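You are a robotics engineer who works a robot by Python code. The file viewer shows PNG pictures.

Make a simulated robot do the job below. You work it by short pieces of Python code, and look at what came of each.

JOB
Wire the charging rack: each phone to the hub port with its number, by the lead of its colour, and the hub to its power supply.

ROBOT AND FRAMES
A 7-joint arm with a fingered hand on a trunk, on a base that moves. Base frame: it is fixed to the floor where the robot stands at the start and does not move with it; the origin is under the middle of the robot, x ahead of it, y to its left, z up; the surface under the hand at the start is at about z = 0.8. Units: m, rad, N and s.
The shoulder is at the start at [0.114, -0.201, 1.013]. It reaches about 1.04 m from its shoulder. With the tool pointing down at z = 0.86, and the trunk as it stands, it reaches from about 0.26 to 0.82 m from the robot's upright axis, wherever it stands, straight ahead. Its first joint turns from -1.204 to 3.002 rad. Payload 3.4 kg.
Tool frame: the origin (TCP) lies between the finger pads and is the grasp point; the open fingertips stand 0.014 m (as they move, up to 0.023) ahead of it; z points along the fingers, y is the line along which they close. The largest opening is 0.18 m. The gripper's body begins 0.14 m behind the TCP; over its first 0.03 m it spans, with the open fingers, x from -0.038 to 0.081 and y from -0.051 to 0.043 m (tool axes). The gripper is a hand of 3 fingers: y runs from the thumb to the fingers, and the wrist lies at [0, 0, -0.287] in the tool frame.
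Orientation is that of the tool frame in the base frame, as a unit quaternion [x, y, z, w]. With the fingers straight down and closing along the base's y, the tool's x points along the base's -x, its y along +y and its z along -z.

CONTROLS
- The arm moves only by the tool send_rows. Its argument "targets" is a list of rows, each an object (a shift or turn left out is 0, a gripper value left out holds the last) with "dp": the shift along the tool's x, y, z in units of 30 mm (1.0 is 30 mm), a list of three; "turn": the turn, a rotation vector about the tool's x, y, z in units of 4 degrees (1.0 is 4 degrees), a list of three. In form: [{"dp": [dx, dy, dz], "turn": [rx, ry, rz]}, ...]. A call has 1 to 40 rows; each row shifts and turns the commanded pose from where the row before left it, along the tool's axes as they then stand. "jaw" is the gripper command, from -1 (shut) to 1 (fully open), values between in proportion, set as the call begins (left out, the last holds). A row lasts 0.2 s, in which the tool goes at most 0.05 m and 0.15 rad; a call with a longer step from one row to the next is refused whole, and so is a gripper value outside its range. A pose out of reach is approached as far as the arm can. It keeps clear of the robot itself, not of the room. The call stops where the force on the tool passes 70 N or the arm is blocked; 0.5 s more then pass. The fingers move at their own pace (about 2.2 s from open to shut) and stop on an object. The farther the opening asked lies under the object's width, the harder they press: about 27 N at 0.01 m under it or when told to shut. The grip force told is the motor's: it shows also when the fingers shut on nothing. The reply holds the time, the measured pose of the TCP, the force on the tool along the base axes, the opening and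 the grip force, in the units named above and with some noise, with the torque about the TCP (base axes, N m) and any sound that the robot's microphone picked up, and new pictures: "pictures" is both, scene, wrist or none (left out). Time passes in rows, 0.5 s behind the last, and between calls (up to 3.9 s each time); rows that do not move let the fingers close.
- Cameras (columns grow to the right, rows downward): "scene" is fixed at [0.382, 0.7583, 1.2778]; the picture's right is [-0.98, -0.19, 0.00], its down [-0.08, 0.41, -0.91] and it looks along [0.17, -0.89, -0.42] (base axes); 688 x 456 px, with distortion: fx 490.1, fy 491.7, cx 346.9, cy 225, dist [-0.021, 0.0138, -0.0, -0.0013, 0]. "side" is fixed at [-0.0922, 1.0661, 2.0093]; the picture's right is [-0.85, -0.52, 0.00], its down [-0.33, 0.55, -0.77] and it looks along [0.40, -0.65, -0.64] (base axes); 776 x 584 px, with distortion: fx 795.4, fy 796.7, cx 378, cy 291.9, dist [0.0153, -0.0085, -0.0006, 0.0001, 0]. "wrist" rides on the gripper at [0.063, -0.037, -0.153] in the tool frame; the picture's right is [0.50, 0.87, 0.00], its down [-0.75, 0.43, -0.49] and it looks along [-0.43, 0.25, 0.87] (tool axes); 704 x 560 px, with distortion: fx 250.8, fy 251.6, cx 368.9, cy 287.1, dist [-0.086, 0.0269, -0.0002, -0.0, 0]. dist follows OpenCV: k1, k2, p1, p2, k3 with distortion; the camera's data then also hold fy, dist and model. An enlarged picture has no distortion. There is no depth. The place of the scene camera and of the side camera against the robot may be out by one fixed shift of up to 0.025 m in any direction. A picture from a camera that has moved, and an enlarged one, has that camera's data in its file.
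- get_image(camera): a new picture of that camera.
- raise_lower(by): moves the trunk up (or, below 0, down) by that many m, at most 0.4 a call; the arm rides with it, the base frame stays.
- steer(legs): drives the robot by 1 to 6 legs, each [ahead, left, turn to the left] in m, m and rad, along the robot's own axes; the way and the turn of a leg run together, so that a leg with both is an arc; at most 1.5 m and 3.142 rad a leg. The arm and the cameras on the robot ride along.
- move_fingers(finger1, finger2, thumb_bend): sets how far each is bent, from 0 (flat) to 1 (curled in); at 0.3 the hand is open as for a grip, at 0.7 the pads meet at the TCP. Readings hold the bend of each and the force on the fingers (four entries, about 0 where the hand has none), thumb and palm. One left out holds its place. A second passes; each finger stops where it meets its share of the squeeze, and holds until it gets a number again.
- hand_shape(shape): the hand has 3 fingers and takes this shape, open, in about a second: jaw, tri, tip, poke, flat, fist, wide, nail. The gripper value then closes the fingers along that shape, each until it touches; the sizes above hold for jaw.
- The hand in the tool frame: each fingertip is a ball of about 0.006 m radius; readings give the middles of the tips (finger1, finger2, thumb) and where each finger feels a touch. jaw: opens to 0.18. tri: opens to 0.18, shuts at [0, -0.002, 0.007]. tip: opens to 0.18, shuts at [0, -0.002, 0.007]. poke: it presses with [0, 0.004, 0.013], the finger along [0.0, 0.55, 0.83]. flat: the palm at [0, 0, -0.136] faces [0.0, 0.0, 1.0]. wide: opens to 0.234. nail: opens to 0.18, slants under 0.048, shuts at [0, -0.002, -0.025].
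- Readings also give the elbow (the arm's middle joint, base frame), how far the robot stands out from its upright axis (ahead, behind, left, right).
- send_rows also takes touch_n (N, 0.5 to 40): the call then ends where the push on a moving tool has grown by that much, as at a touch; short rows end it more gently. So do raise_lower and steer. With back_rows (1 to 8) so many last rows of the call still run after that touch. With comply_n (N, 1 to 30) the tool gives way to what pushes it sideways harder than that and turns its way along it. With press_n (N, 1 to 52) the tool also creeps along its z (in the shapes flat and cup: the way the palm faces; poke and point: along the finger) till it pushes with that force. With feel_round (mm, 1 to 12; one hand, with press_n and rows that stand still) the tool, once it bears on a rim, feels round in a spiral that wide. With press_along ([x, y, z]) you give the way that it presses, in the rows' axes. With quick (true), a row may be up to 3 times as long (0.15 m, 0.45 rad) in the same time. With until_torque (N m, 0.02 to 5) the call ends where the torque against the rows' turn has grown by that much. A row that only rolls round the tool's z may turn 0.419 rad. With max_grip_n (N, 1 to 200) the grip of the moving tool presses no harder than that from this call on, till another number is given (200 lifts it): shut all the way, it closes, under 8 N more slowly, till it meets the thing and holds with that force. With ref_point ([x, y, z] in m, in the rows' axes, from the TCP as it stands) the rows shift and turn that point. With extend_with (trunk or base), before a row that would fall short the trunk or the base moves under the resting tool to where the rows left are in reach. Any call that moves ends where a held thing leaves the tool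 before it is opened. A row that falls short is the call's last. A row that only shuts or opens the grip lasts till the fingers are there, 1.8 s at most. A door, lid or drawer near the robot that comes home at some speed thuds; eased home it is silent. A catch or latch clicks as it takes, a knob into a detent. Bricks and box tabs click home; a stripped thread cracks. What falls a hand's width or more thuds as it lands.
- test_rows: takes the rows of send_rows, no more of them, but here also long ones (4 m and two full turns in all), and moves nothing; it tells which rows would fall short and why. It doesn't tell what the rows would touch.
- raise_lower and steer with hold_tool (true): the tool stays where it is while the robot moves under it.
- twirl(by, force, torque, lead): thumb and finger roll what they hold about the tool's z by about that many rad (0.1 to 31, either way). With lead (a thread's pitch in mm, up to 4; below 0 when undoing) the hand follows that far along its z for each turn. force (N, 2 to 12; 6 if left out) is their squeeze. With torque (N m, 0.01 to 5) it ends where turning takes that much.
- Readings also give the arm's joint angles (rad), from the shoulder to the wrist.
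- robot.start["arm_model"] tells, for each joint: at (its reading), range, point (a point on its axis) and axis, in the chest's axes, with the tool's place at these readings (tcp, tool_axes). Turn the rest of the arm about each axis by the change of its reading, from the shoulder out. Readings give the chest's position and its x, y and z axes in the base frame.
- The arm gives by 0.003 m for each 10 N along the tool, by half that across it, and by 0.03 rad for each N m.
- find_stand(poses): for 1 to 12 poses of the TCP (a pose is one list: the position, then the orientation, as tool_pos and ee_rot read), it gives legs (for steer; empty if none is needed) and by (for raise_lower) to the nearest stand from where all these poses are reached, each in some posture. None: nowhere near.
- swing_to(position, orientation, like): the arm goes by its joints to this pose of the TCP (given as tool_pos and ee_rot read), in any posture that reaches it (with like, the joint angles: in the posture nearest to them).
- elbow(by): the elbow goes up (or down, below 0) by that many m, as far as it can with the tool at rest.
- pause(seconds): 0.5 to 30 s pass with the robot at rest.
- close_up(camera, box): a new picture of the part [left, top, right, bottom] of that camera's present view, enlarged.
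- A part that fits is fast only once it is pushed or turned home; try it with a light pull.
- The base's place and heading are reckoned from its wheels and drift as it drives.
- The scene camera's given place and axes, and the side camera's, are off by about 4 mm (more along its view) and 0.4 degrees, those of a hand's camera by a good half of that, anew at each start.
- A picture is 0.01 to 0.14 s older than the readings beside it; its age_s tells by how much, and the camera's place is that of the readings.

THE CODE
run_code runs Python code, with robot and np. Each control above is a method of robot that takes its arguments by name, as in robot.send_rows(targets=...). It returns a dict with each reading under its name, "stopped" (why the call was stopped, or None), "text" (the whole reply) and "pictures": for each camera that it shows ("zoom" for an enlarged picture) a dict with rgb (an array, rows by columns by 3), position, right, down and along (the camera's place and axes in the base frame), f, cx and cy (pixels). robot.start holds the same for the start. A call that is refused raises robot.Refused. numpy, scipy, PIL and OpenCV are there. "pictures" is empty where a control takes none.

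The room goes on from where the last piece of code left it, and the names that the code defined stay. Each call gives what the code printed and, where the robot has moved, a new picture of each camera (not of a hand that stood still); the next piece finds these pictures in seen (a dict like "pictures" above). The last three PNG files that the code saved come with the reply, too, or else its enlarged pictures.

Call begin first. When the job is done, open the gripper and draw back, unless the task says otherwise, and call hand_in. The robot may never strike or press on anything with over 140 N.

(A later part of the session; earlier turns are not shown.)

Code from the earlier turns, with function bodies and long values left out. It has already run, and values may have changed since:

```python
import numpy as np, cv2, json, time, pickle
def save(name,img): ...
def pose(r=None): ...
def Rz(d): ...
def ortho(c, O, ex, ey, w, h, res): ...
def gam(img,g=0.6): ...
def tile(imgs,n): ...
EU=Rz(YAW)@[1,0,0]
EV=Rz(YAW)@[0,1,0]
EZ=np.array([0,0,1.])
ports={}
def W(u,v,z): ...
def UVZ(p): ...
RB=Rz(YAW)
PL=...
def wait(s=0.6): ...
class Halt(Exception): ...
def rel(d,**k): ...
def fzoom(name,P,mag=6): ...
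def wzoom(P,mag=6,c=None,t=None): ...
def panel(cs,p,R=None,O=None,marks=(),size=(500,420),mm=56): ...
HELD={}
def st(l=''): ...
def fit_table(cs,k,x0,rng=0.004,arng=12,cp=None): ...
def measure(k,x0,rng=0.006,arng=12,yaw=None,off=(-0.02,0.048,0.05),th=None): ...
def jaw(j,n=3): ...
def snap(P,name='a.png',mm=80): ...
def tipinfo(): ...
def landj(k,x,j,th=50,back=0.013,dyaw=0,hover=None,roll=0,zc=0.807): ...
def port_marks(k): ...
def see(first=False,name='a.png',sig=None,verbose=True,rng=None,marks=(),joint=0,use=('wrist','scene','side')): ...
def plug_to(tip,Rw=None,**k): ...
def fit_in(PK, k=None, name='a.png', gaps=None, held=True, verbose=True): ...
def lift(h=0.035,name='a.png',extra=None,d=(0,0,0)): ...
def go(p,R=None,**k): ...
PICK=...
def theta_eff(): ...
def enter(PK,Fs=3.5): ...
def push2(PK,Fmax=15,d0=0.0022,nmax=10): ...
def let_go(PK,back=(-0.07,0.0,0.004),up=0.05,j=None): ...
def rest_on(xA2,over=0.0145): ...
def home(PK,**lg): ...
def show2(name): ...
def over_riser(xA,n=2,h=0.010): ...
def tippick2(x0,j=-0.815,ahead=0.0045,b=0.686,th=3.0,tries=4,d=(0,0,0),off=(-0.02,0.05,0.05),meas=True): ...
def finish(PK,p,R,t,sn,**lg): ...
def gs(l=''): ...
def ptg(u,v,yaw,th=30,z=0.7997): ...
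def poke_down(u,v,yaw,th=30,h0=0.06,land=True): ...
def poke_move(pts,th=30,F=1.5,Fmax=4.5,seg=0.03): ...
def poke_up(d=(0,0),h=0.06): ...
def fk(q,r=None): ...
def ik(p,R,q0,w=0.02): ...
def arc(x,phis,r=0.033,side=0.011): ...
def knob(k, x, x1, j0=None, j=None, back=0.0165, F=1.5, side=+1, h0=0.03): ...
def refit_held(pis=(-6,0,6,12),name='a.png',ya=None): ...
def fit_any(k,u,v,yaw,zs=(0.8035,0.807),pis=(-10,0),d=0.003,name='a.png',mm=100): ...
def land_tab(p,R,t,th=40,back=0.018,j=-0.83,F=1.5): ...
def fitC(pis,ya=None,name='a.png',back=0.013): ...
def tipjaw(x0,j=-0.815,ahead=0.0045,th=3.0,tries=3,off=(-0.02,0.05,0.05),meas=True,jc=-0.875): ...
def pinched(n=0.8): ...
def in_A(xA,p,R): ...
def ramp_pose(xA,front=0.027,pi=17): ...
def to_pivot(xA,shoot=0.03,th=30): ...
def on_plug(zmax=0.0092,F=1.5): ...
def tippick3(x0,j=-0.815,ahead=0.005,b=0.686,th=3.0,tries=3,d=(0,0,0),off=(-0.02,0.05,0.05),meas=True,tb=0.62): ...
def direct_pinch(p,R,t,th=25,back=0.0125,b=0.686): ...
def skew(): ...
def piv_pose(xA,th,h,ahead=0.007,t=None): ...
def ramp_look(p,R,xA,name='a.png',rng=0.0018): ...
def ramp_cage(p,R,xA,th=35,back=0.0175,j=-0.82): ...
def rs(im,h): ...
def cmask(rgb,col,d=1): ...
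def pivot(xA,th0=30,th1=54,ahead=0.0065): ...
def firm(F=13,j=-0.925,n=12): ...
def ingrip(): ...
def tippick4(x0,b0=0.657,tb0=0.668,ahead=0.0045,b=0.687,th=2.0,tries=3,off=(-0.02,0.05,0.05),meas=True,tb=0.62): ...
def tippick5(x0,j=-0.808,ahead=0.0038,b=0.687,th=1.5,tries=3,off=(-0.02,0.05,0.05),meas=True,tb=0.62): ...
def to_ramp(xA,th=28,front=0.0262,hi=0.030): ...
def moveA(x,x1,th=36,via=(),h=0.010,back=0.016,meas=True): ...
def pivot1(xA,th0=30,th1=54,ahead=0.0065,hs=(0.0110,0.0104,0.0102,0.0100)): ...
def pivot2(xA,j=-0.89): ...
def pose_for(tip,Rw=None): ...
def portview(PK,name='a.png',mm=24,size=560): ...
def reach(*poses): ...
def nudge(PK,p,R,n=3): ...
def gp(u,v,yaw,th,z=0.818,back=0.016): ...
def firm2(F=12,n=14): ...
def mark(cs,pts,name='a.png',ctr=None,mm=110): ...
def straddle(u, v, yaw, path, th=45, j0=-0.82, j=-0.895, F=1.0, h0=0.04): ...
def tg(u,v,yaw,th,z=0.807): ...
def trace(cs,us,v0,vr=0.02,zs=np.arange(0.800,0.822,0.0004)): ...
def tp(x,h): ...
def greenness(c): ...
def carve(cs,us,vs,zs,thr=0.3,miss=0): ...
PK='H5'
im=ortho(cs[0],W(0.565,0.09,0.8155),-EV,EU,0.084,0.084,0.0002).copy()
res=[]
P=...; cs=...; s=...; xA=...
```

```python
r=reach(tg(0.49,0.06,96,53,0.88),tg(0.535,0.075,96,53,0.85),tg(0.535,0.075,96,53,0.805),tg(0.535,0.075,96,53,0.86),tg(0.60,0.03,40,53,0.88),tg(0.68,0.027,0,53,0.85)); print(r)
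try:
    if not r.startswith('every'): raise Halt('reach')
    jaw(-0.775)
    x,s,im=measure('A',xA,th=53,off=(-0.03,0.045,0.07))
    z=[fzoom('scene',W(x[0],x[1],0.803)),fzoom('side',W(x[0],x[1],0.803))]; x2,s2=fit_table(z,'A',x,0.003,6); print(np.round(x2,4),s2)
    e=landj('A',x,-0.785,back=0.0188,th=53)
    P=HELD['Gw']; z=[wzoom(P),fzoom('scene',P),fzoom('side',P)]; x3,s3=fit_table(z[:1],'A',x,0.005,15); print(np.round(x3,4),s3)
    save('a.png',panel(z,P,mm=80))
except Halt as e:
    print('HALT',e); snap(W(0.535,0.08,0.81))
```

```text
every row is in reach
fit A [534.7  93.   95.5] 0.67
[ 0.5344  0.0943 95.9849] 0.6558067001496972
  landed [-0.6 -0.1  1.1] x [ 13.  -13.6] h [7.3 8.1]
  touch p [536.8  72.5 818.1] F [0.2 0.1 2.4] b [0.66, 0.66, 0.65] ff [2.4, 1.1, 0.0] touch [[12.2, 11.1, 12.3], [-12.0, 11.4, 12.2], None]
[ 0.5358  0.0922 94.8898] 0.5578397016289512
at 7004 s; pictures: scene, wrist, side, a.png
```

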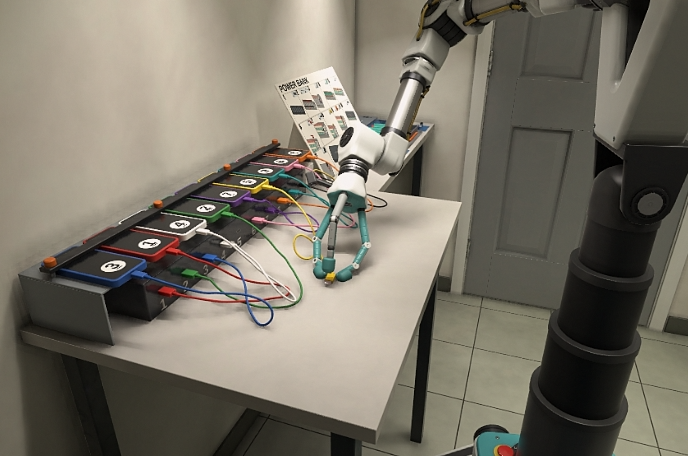

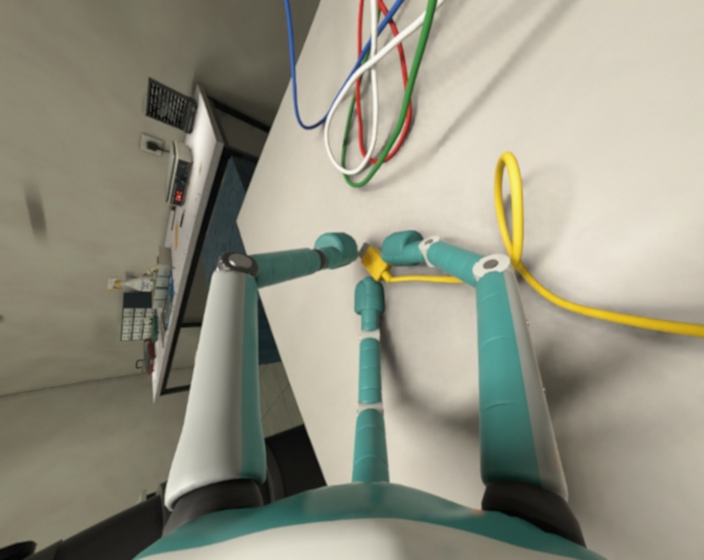

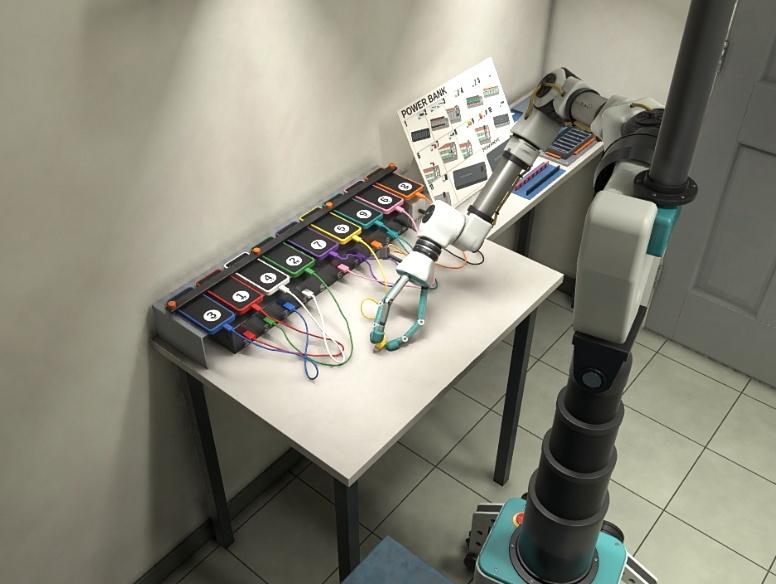

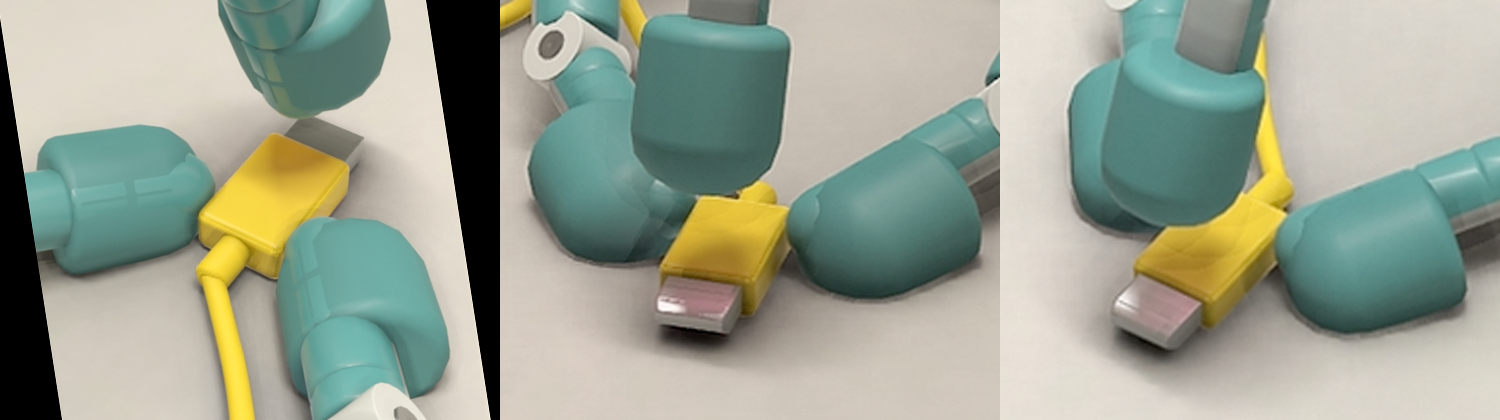

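```python
try:
    rel([0,0,-0.001],lrn=False); jaw(PICK['A']['sq'],4); st('  sq '+tipinfo())
    HELD['t']=-0.0005*EU+0.0013*EV
    out=lift(0.02); gs('held'); print(theta_eff())
except Halt as e:
    print('HALT',e); snap(W(0.535,0.08,0.81))
```

```text
!! stopped in row 4: the held thing left the tool; the commanded pose is now the measured one
  sq x [ 12.6 -12.7] h [6.5 7.1] p [537.3  72.6 816.6] F [-0.  -0.2  0.9] b [0.66, 0.66, 0.67] ff [2.5, 3.1, 0.0] touch [[9.4, 8.0, 8.9], [-10.0, 7.9, 11.5], None]
  lifted p [536.9  73.3 835.8] F [0. 0. 0.] b [0.67, 0.67, 0.67] ff [6.0, 6.0, 0.1] touch [[8.3, 6.1, 8.9], [-8.1, 6.6, 7.8], None]
no sockets seen
  t [-0.5  1.3  0. ] 0 tip [534.45 103.55 823.19] rpy [ 1.3  4.  97.4] slip [-1.5 -0.8  0.4] [0.5, 0.43, 0.42]
  grip in plug frame [-17.9   1.5   1.5]
held x [ 10.9 -11.6] y [  5.9   5.6 -13.6] ff [7.6, 7.7, 0.1] w 0.0135 touch [[8.7, 6.3, 6.9], [-7.5, 5.7, 6.9], None]
56.891872536785016
at 7012 s; pictures: scene, wrist, side, a.png
```

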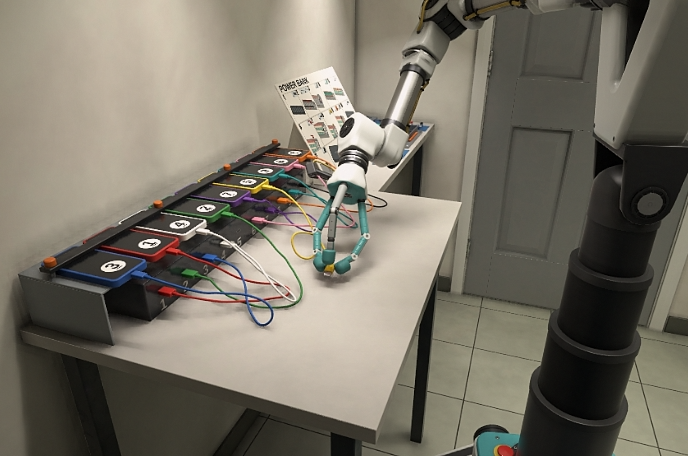

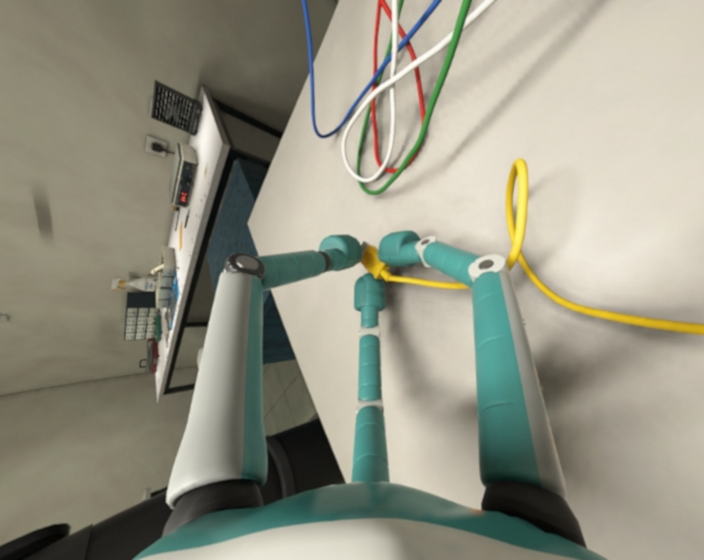

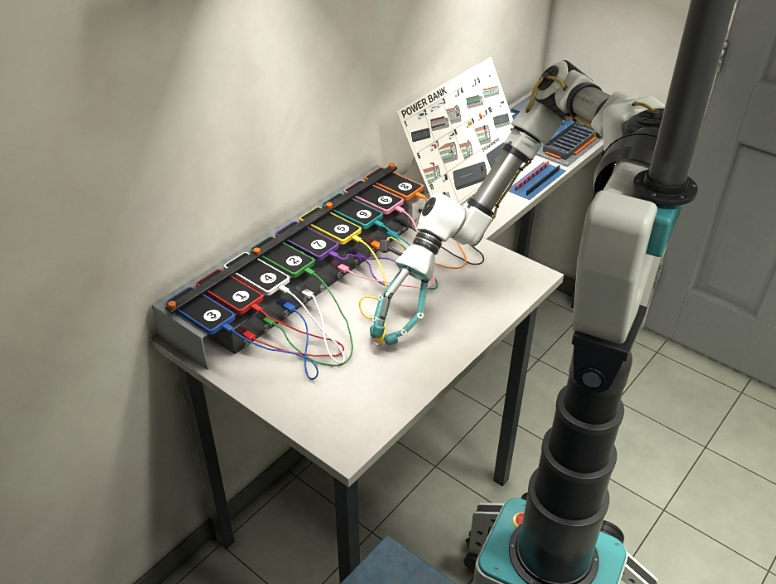

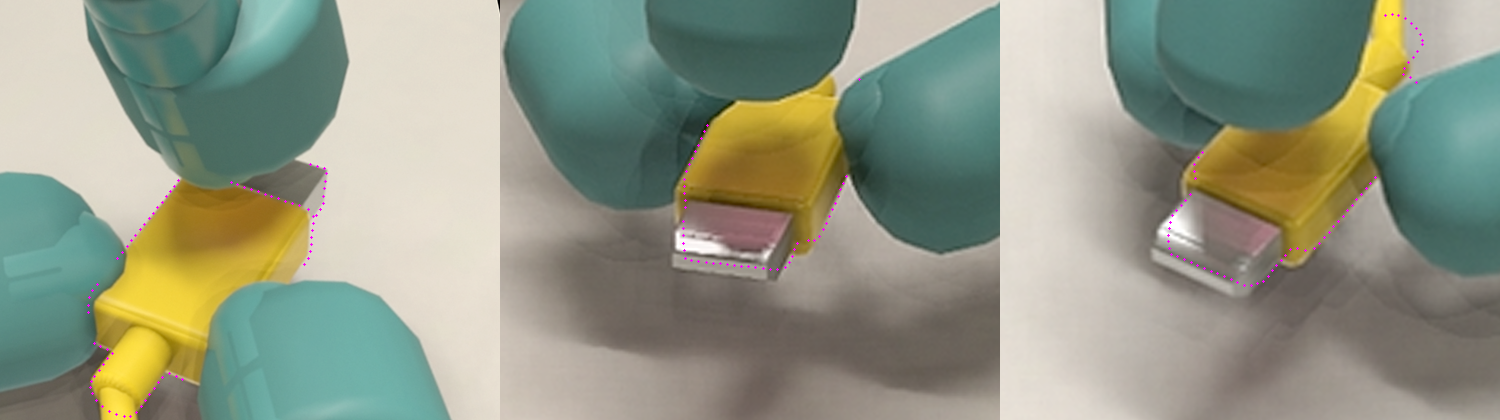

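```python
try:
    wait(2); gs('ramp'); 
    rel([0,0,0.04],step=0.005,w=0); pinched()
    plug_to(W(0.555,0.07,0.885),RB@Rz(50),step=0.006,w=0); pinched()
    plug_to(W(0.60,0.03,0.895),RB@Rz(10),step=0.006,w=0); pinched()
    plug_to(W(0.685,0.025,0.885),step=0.006,w=0); pinched()
    plug_to(ports[PK]-0.06*EU+0.004*EZ,step=0.005); gs('front')
    p,R,tip=see(True,marks=[port_marks(PK)],rng=0.003); print(theta_eff(), np.round(HELD['R'].T@(HELD['G']-HELD['p'])*1000,1))
except Halt as e:
    print('HALT',e); snap(pose()[0])
```

```text
ramp x [ 12.2 -10.9] y [  6.4   5.5 -13.6] ff [9.1, 9.1, 0.0] w 0.0136 touch [[8.1, 7.3, 7.5], [-8.3, 5.5, 6.7], None]
front x [ 11.2 -11.3] y [  5.5   7.2 -13.6] ff [14.9, 15.0, 0.1] w 0.013 touch [[8.8, 6.3, 7.1], [-8.2, 7.4, 6.7], None]
  t [ 0.3 -0.5  0.2] 1 tip [702.21  27.55 839.71] rpy [-0.5 -0.7 -2. ] slip [ 3.6  3.  -1.9] [0.52, 0.52, 0.62]
55.96969191221432 [-21.5  -2.1   3.8]
at 7028 s; pictures: scene, wrist, side, a.png
```

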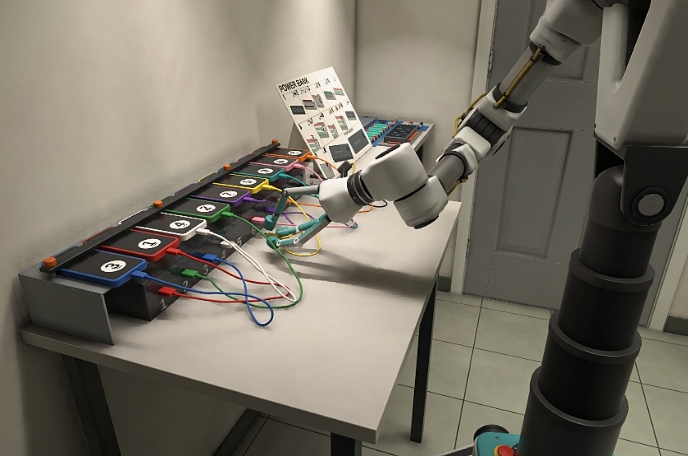

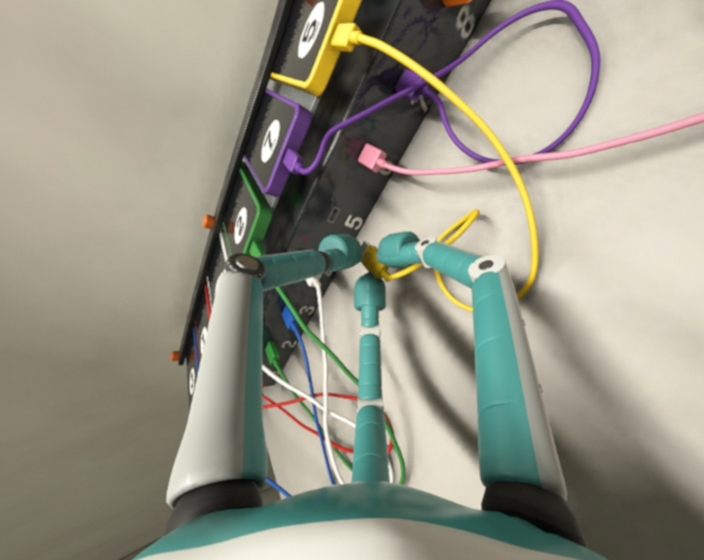

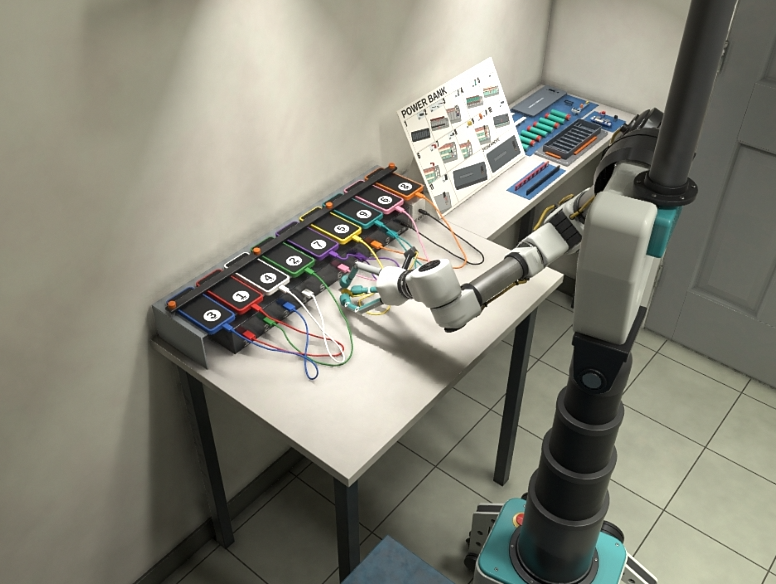

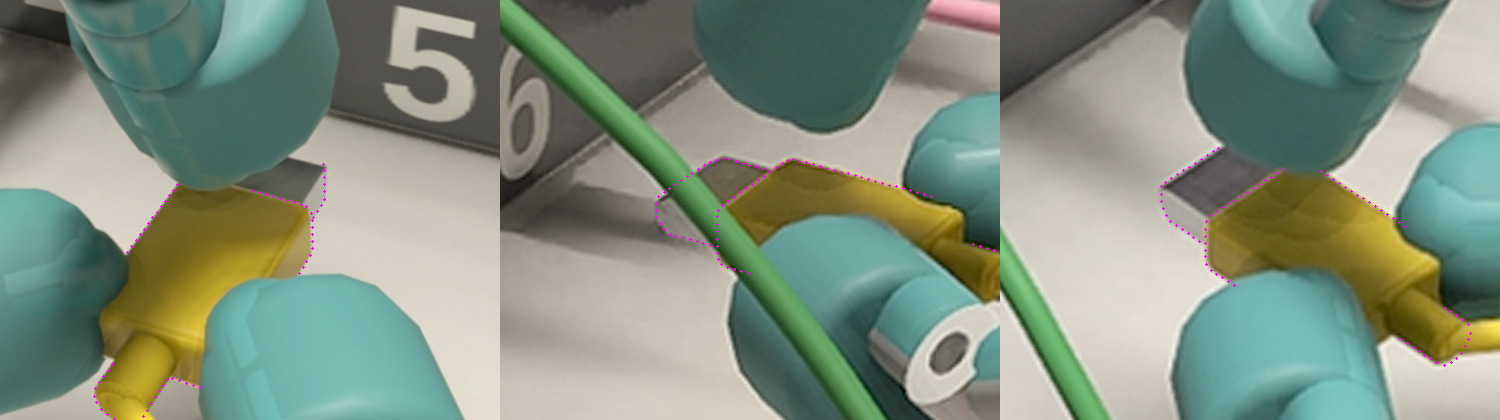

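```python
try:
    plug_to(ports[PK]-0.03*EU,step=0.005); gs('front')
    p,R,tip=see(True,marks=[port_marks(PK)],rng=0.003); print(theta_eff(), np.round(HELD['R'].T@(HELD['G']-HELD['p'])*1000,1))
    p,R,t=enter(PK,Fs=3.0)
except Halt as e:
    print('HALT',e); snap(ports[PK])
```

```text
front x [ 11.2 -11.3] y [  5.5   7.2 -13.6] ff [15.1, 15.2, 0.1] w 0.013 touch [[7.4, 6.2, 7.1], [-7.9, 5.9, 7.4], None]
no sockets seen
  t [ 0.3 -0.5  0.2] 0 tip [728.5   25.12 838.1 ] rpy [-0.1 -1.1 -0.3] slip [ 0.1 -1.  -1.3] [0.44, 0.43, 0.5]
55.1751252947683 [-21.6  -1.1   5.4]
no sockets seen
  t [ 0.3 -0.5  0.2] 0 tip [745.79  25.54 838.38] rpy [ 0.3 -0.8 -0.6] slip [ 1.  -0.3  0.3] [0.43, 0.42, 0.46]
  approach [-6.2  -0.43  0.29] tries 2
no sockets seen
  t [ 0.3 -0.5  0.2] 0 tip [751.13  27.21 839.98] rpy [ 0.2 -0.1 -0.3] slip [-1.3  0.4  0.4] [0.33, 0.45, 0.51]
  before [-7.47  0.01  0.68]
  approach [-3.94 -0.52  1.07] tries 4
  creep [(-2.2, 0.5, -2.2, -0.1), (-1.8, -0.1, -0.2, -0.2), (0.4, 0.5, -1.2, -0.0), (1.4, 1.1, -0.1, -1.6), (1.4, 1.0, -0.1, -2.1), (3.2, 0.3, -0.1, -3.2)]
  crept p [728.8  27.  853. ] F [-3.2 -0.2  0.2] b [0.67, 0.67, 0.67] ff [17.1, 17.1, 0.0] touch [[8.0, 7.3, 6.8], [-7.8, 6.8, 6.9], None]
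no sockets seen
  in H5 front [-6.8  -0.96 -0.8 ] rpy [-2.2 -2.5  1. ] [0.3, 0.43, 0.48] t [ 0.3 -0.5  0.2]
at 7047 s; pictures: scene, wrist, side, a.png
```

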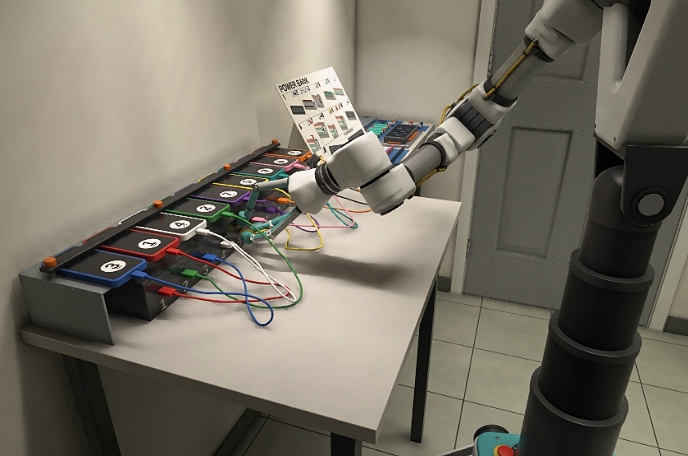

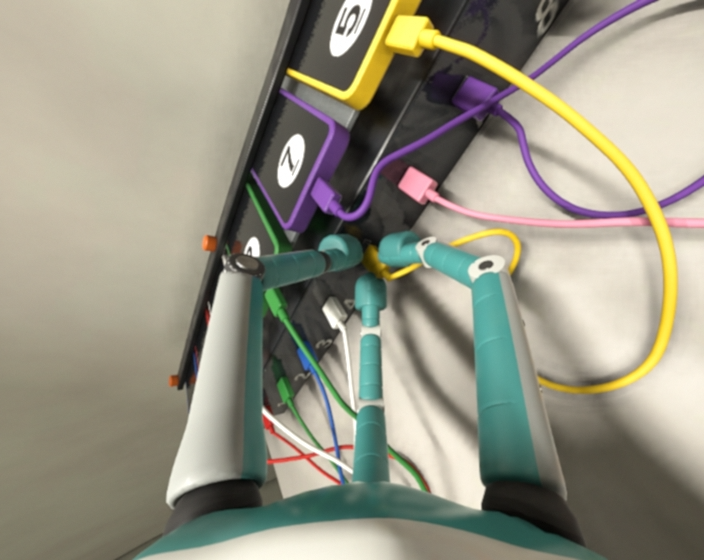

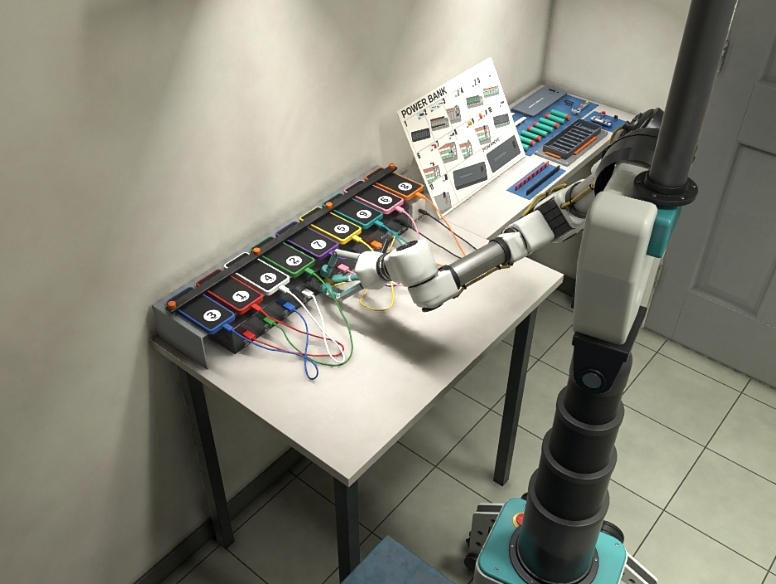

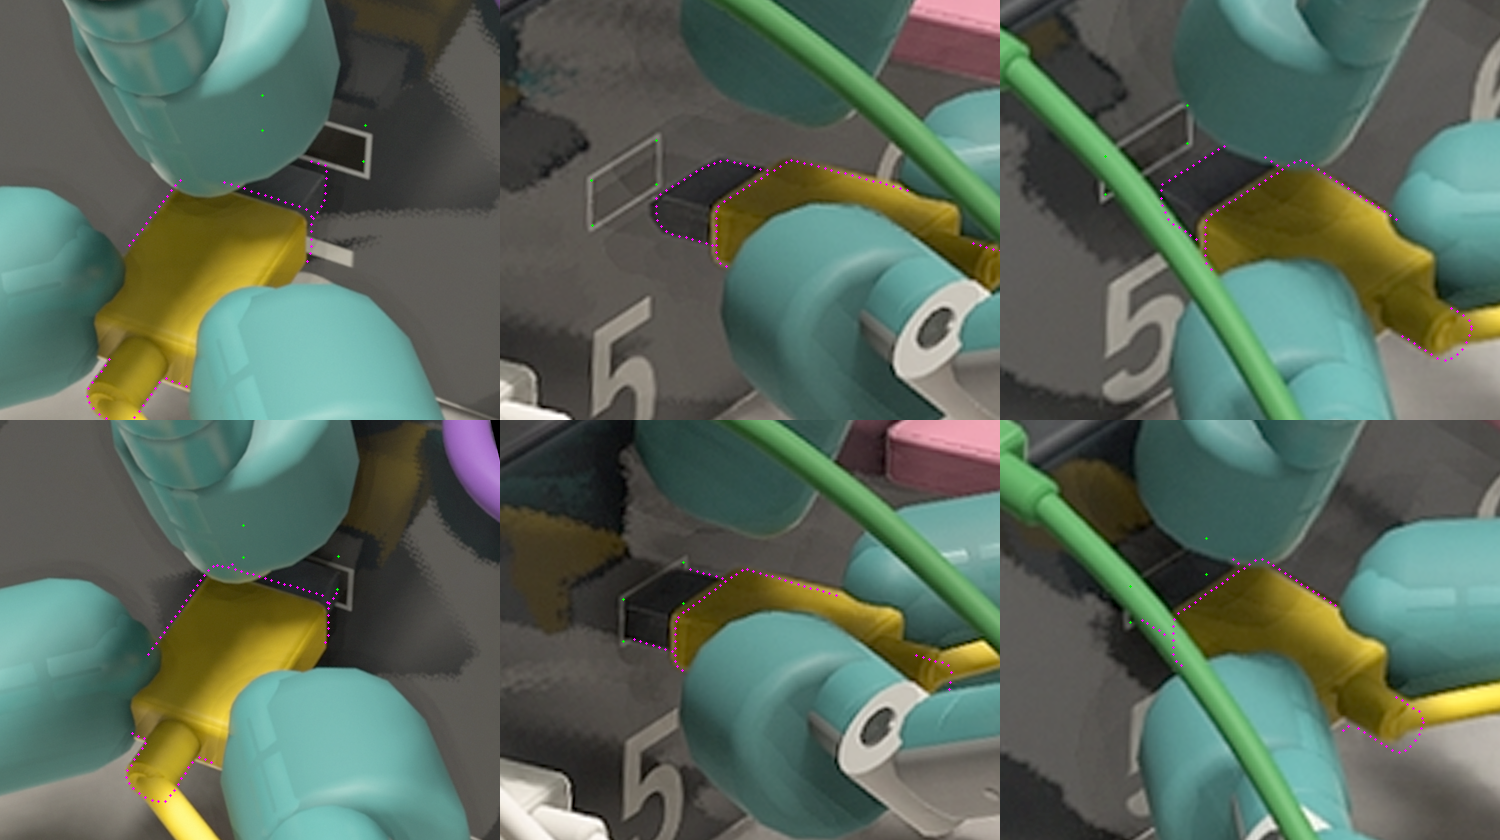

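```python
HELD['t']=0.0006*EU+0.0011*EV+0.0016*EZ
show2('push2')
p,R,t,_=fit_in(PK); p,R,t,_=fit_in(PK)
```

```text
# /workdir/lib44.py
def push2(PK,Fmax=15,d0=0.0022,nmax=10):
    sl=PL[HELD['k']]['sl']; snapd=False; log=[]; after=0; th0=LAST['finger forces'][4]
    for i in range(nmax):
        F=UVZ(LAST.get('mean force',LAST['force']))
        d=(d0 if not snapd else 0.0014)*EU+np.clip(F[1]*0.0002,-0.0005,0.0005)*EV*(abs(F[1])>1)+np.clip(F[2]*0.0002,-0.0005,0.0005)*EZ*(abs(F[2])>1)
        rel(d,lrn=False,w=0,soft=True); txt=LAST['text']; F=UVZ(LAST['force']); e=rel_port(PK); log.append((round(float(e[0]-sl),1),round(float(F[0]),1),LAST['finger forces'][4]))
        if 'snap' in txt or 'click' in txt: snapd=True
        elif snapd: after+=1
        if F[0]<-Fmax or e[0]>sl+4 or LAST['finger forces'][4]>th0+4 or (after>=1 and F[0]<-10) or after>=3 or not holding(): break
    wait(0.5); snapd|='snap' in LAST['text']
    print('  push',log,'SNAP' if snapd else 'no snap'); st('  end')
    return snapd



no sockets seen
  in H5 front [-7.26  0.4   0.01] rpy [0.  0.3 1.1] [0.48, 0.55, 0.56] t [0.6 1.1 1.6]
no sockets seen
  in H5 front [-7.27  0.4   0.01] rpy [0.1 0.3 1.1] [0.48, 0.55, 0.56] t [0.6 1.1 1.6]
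at 7047 s; pictures: a.png
```

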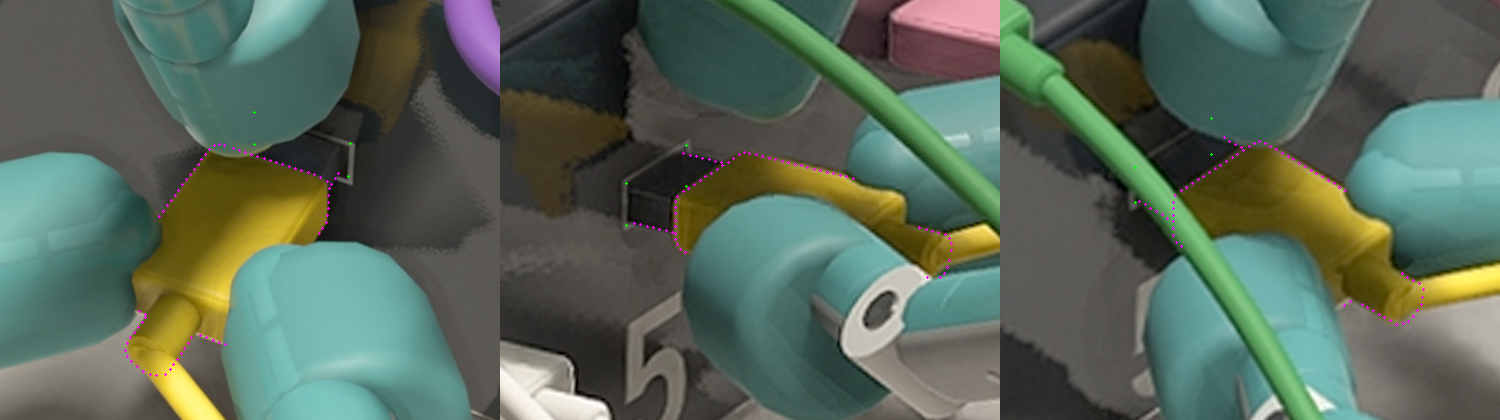

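```python
try:
    print(push2(PK,Fmax=15)); out=fit_in(PK)
except Halt as e:
    print('HALT',e); snap(ports[PK])
```

```text
!! heard: snap
  push [(-7.2, -4.3, 0.0), (-4.9, -7.1, 0.1), (-5.0, -8.7, 0.0), (-3.1, -11.0, 0.0), (0.9, -9.2, 0.0), (1.0, -8.8, 0.0), (1.1, -13.3, 0.3)] SNAP
  end p [737.6  27.3 853. ] F [-12.5  -1.1   1.3] b [0.67, 0.67, 0.67] ff [19.0, 18.2, 0.5] touch [[7.5, 7.4, 8.0], [-8.0, 6.1, 7.2], [3.9, -13.6, 13.4]]
True
no sockets seen
  in H5 front [0.8  0.58 0.29] rpy [ 0.9  0.9 -0.5] [0.53, 0.63, 0.6] t [0.6 1.1 1.6]
at 7051 s; pictures: scene, wrist, side, a.png
```

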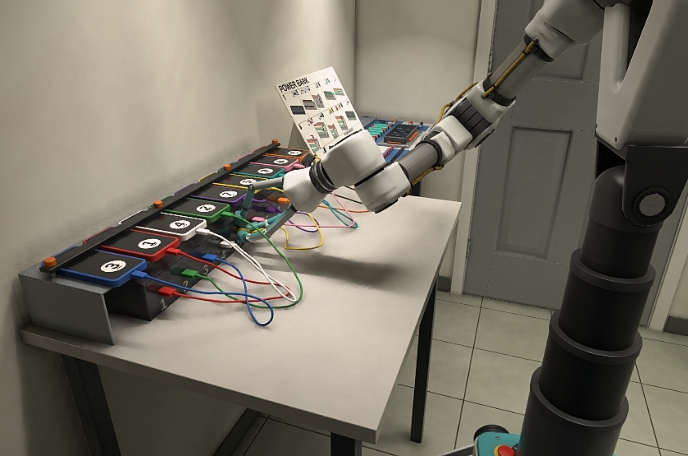

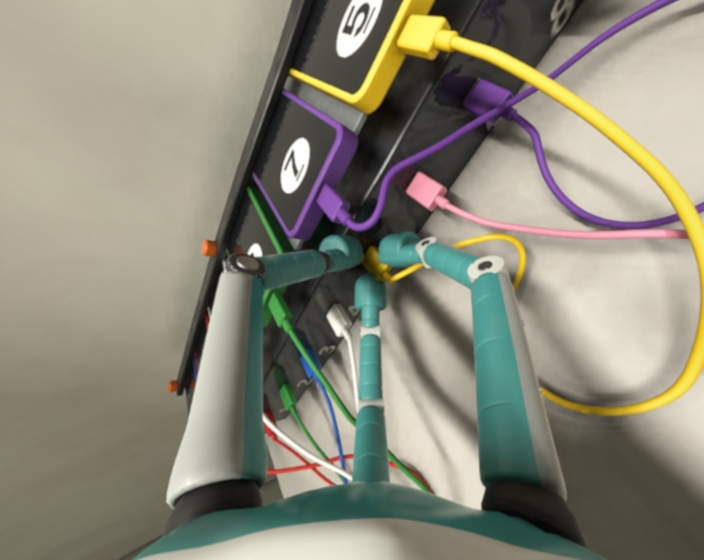

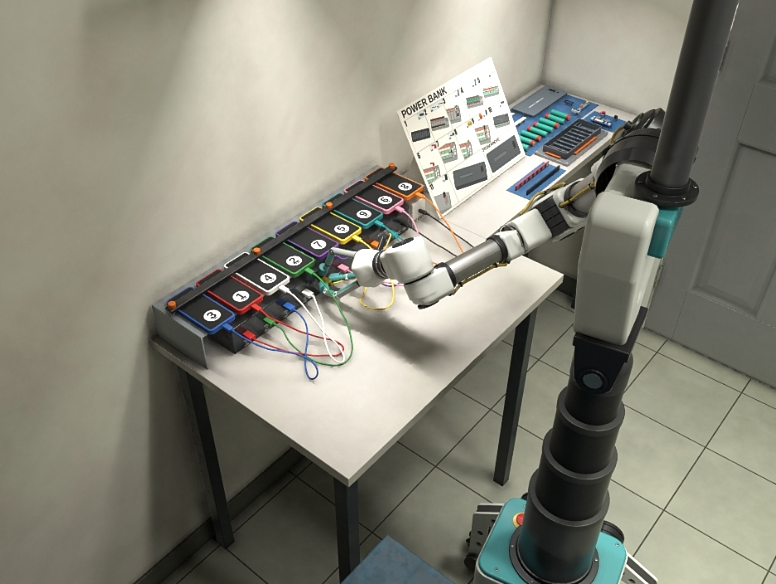

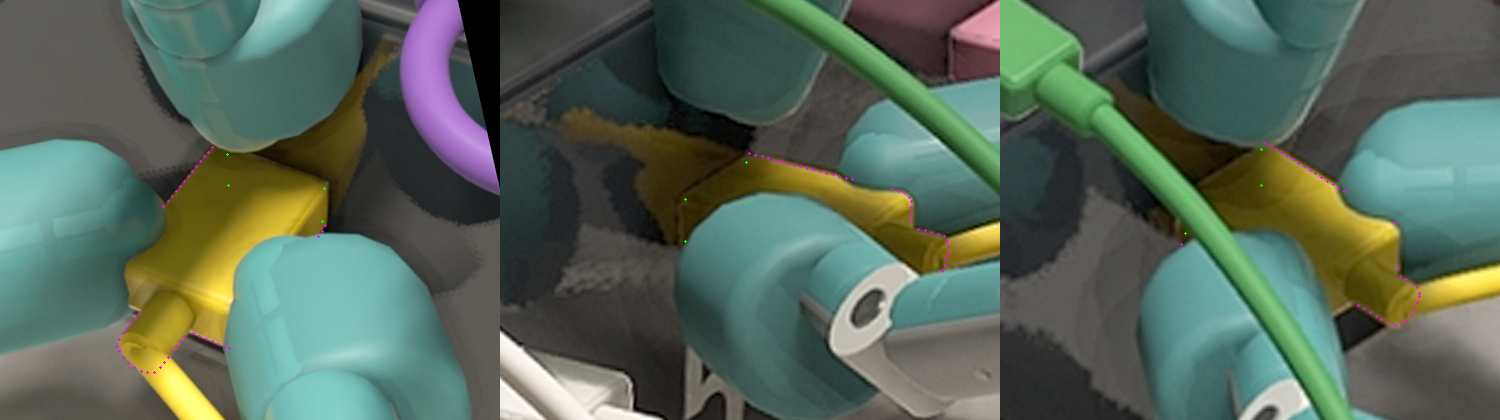

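```python
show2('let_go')
try:
    let_go(PK,back=(-0.035,-0.003,0.028),up=0.0,j=-0.79)
except Halt as e:
    print('HALT',e); snap(ports[PK])
st('out')
```

```text
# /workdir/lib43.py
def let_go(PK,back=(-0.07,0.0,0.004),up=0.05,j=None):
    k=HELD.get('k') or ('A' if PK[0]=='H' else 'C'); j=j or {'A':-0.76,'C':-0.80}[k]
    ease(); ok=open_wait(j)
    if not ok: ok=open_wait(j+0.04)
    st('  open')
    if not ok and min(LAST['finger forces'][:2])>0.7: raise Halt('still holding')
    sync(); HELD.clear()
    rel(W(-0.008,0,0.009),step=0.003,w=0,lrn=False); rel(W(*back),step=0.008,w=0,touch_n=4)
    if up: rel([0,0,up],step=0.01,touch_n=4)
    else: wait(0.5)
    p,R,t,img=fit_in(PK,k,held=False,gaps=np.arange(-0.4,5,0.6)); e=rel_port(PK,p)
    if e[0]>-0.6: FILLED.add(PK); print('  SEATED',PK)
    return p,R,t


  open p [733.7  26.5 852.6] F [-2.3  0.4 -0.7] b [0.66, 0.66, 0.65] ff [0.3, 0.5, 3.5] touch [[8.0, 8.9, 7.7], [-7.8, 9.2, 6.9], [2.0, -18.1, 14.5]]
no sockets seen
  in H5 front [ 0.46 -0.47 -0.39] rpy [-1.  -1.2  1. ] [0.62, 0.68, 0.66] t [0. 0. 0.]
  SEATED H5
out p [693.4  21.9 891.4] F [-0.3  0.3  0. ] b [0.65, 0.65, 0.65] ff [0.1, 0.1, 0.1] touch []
at 7067 s; pictures: scene, wrist, side, a.png
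```

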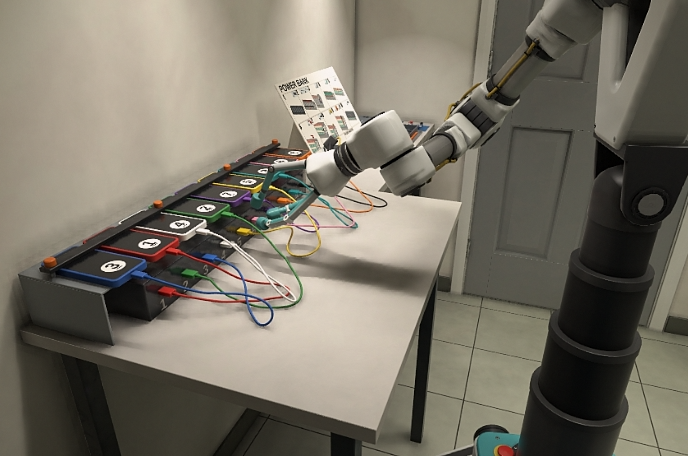

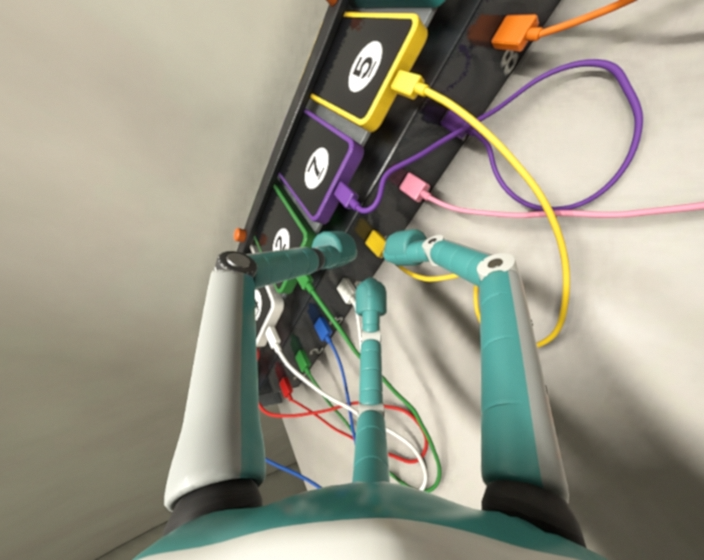

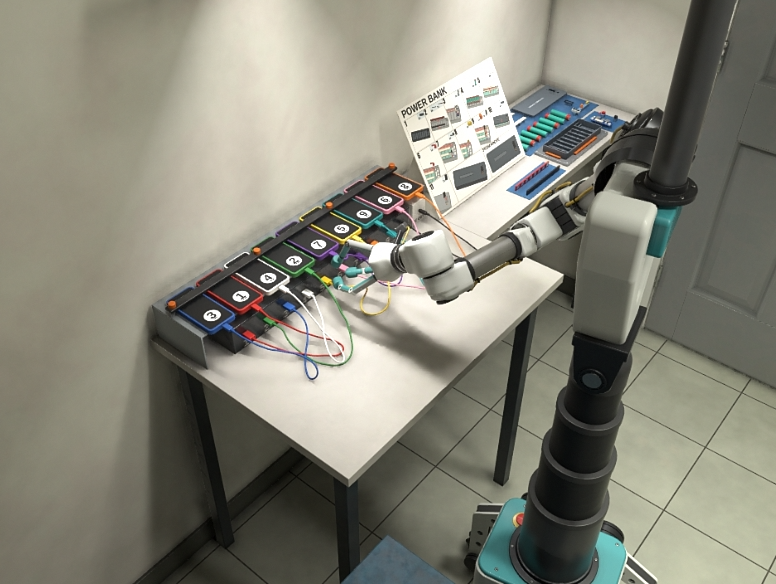

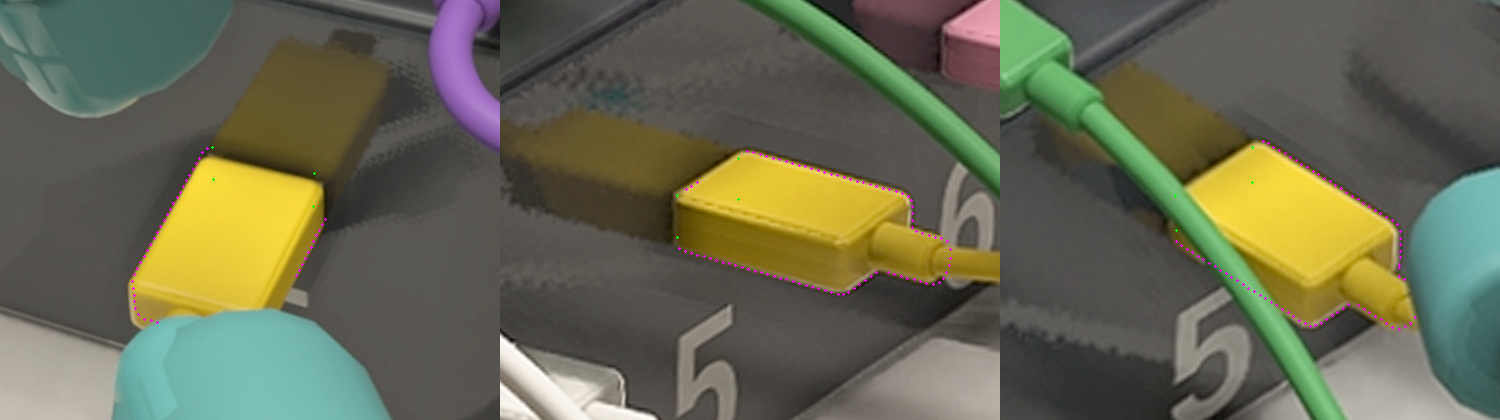

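```python
HELD.clear()
rel([-0.02,0,0.05],step=0.006,touch_n=4,w=0); go(*tg(0.66,0.03,0,25,0.99),w=0)
order=sorted(ports,key=lambda k:-UVZ(ports[k])[1]); print([(k,round(UVZ(ports[k])[1],3)) for k in order])
SUR={}
def survey(keys,vc):
    go(*tg(0.685,vc+0.063,0,5,0.965),w=0.8)
    for k in keys:
        P=ports[k]; z=wzoom(P-0.005*EU,6); kk='A' if k[0]=='H' else 'D' if k[0]=='D' else 'C'
        im=gam(ortho(z,P-0.008*EU+PL[kk].get('T',8)/2000*EZ,-EV,EU,0.036,0.036,0.00012),0.7)[:300,:300].copy()
        cv2.putText(im,k,(4,20),0,0.7,(255,255,255),2); SUR[k]=im
groups=[order[i:i+2] for i in range(0,10,2)]
for g in groups: survey(g,np.mean([UVZ(ports[k])[1] for k in g]))
save('a.png',tile([SUR[k] for k in order[:10]],5))
```

```text
[('blue', np.float64(0.317)), ('H1', np.float64(0.267)), ('red', np.float64(0.237)), ('H2', np.float64(0.207)), ('white', np.float64(0.157)), ('H3', np.float64(0.147)), ('H4', np.float64(0.087)), ('green', np.float64(0.077)), ('H5', np.float64(0.027)), ('purple', np.float64(-0.003)), ('H6', np.float64(-0.033)), ('yellow', np.float64(-0.083)), ('H7', np.float64(-0.093)), ('H8', np.float64(-0.153)), ('teal', np.float64(-0.163)), ('H9', np.float64(-0.213)), ('pink', np.float64(-0.243)), ('DCIN', np.float64(-0.265)), ('orange', np.float64(-0.323)), ('DCOUT', np.float64(-0.338))]
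at 7089 s; pictures: scene, wrist, side, a.png
```

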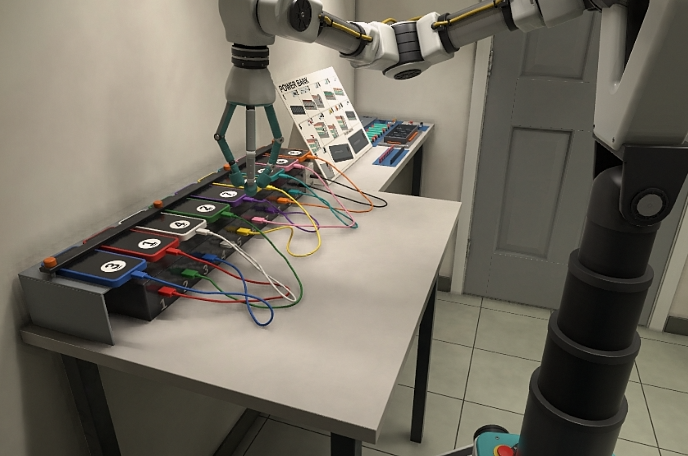

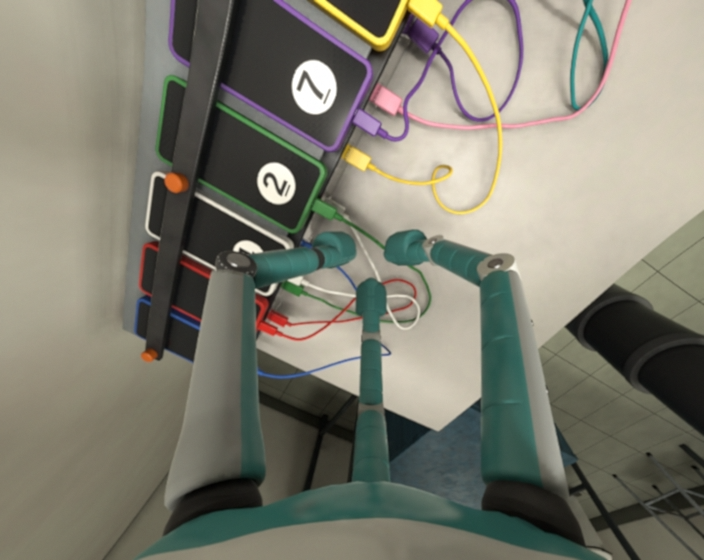

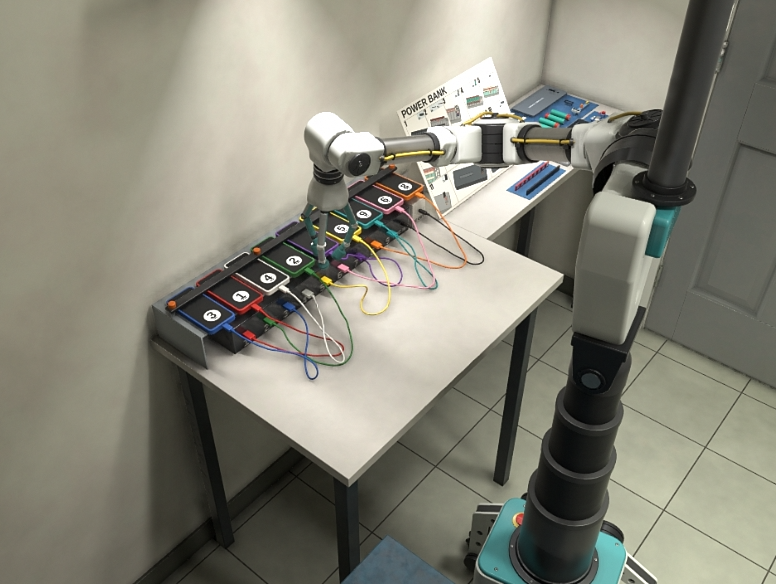

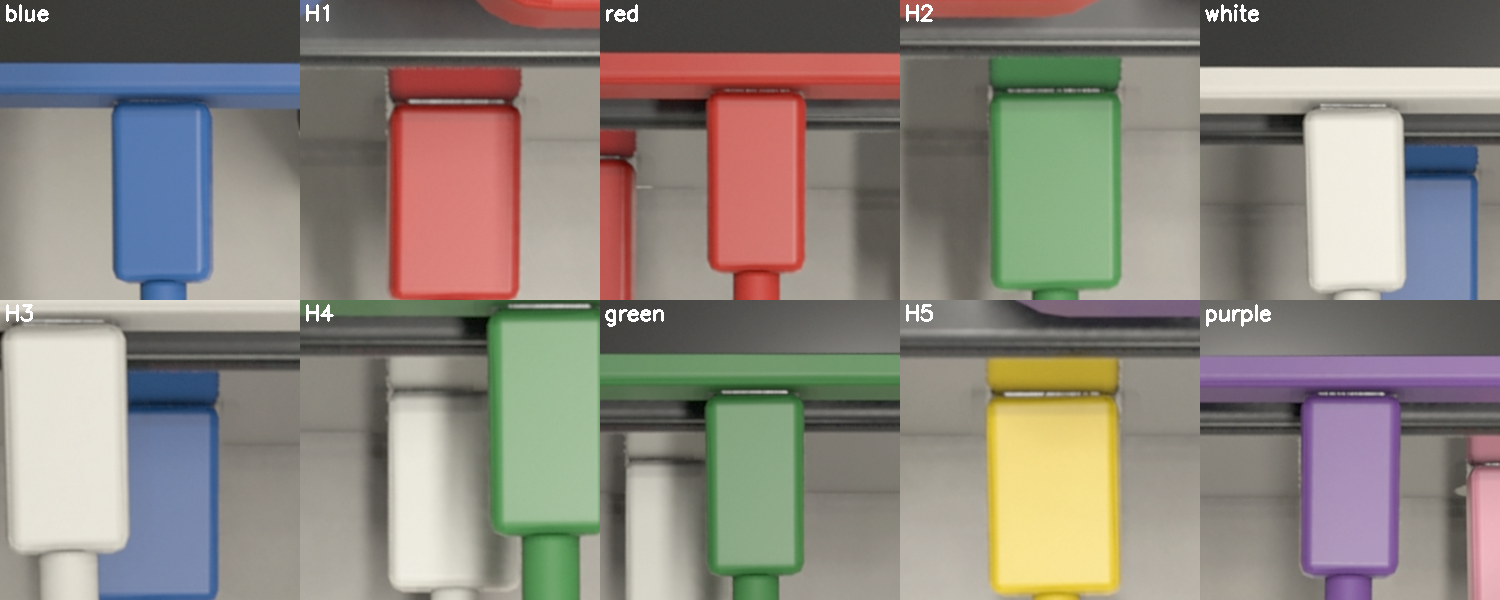

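```python
groups=[order[i:i+2] for i in range(10,20,2)]
for g in groups: survey(g,max(-0.255,np.mean([UVZ(ports[k])[1] for k in g])))
save('a.png',tile([SUR[k] for k in order[10:]],5))
```

```text
at 7099 s; pictures: scene, wrist, side, a.png
```

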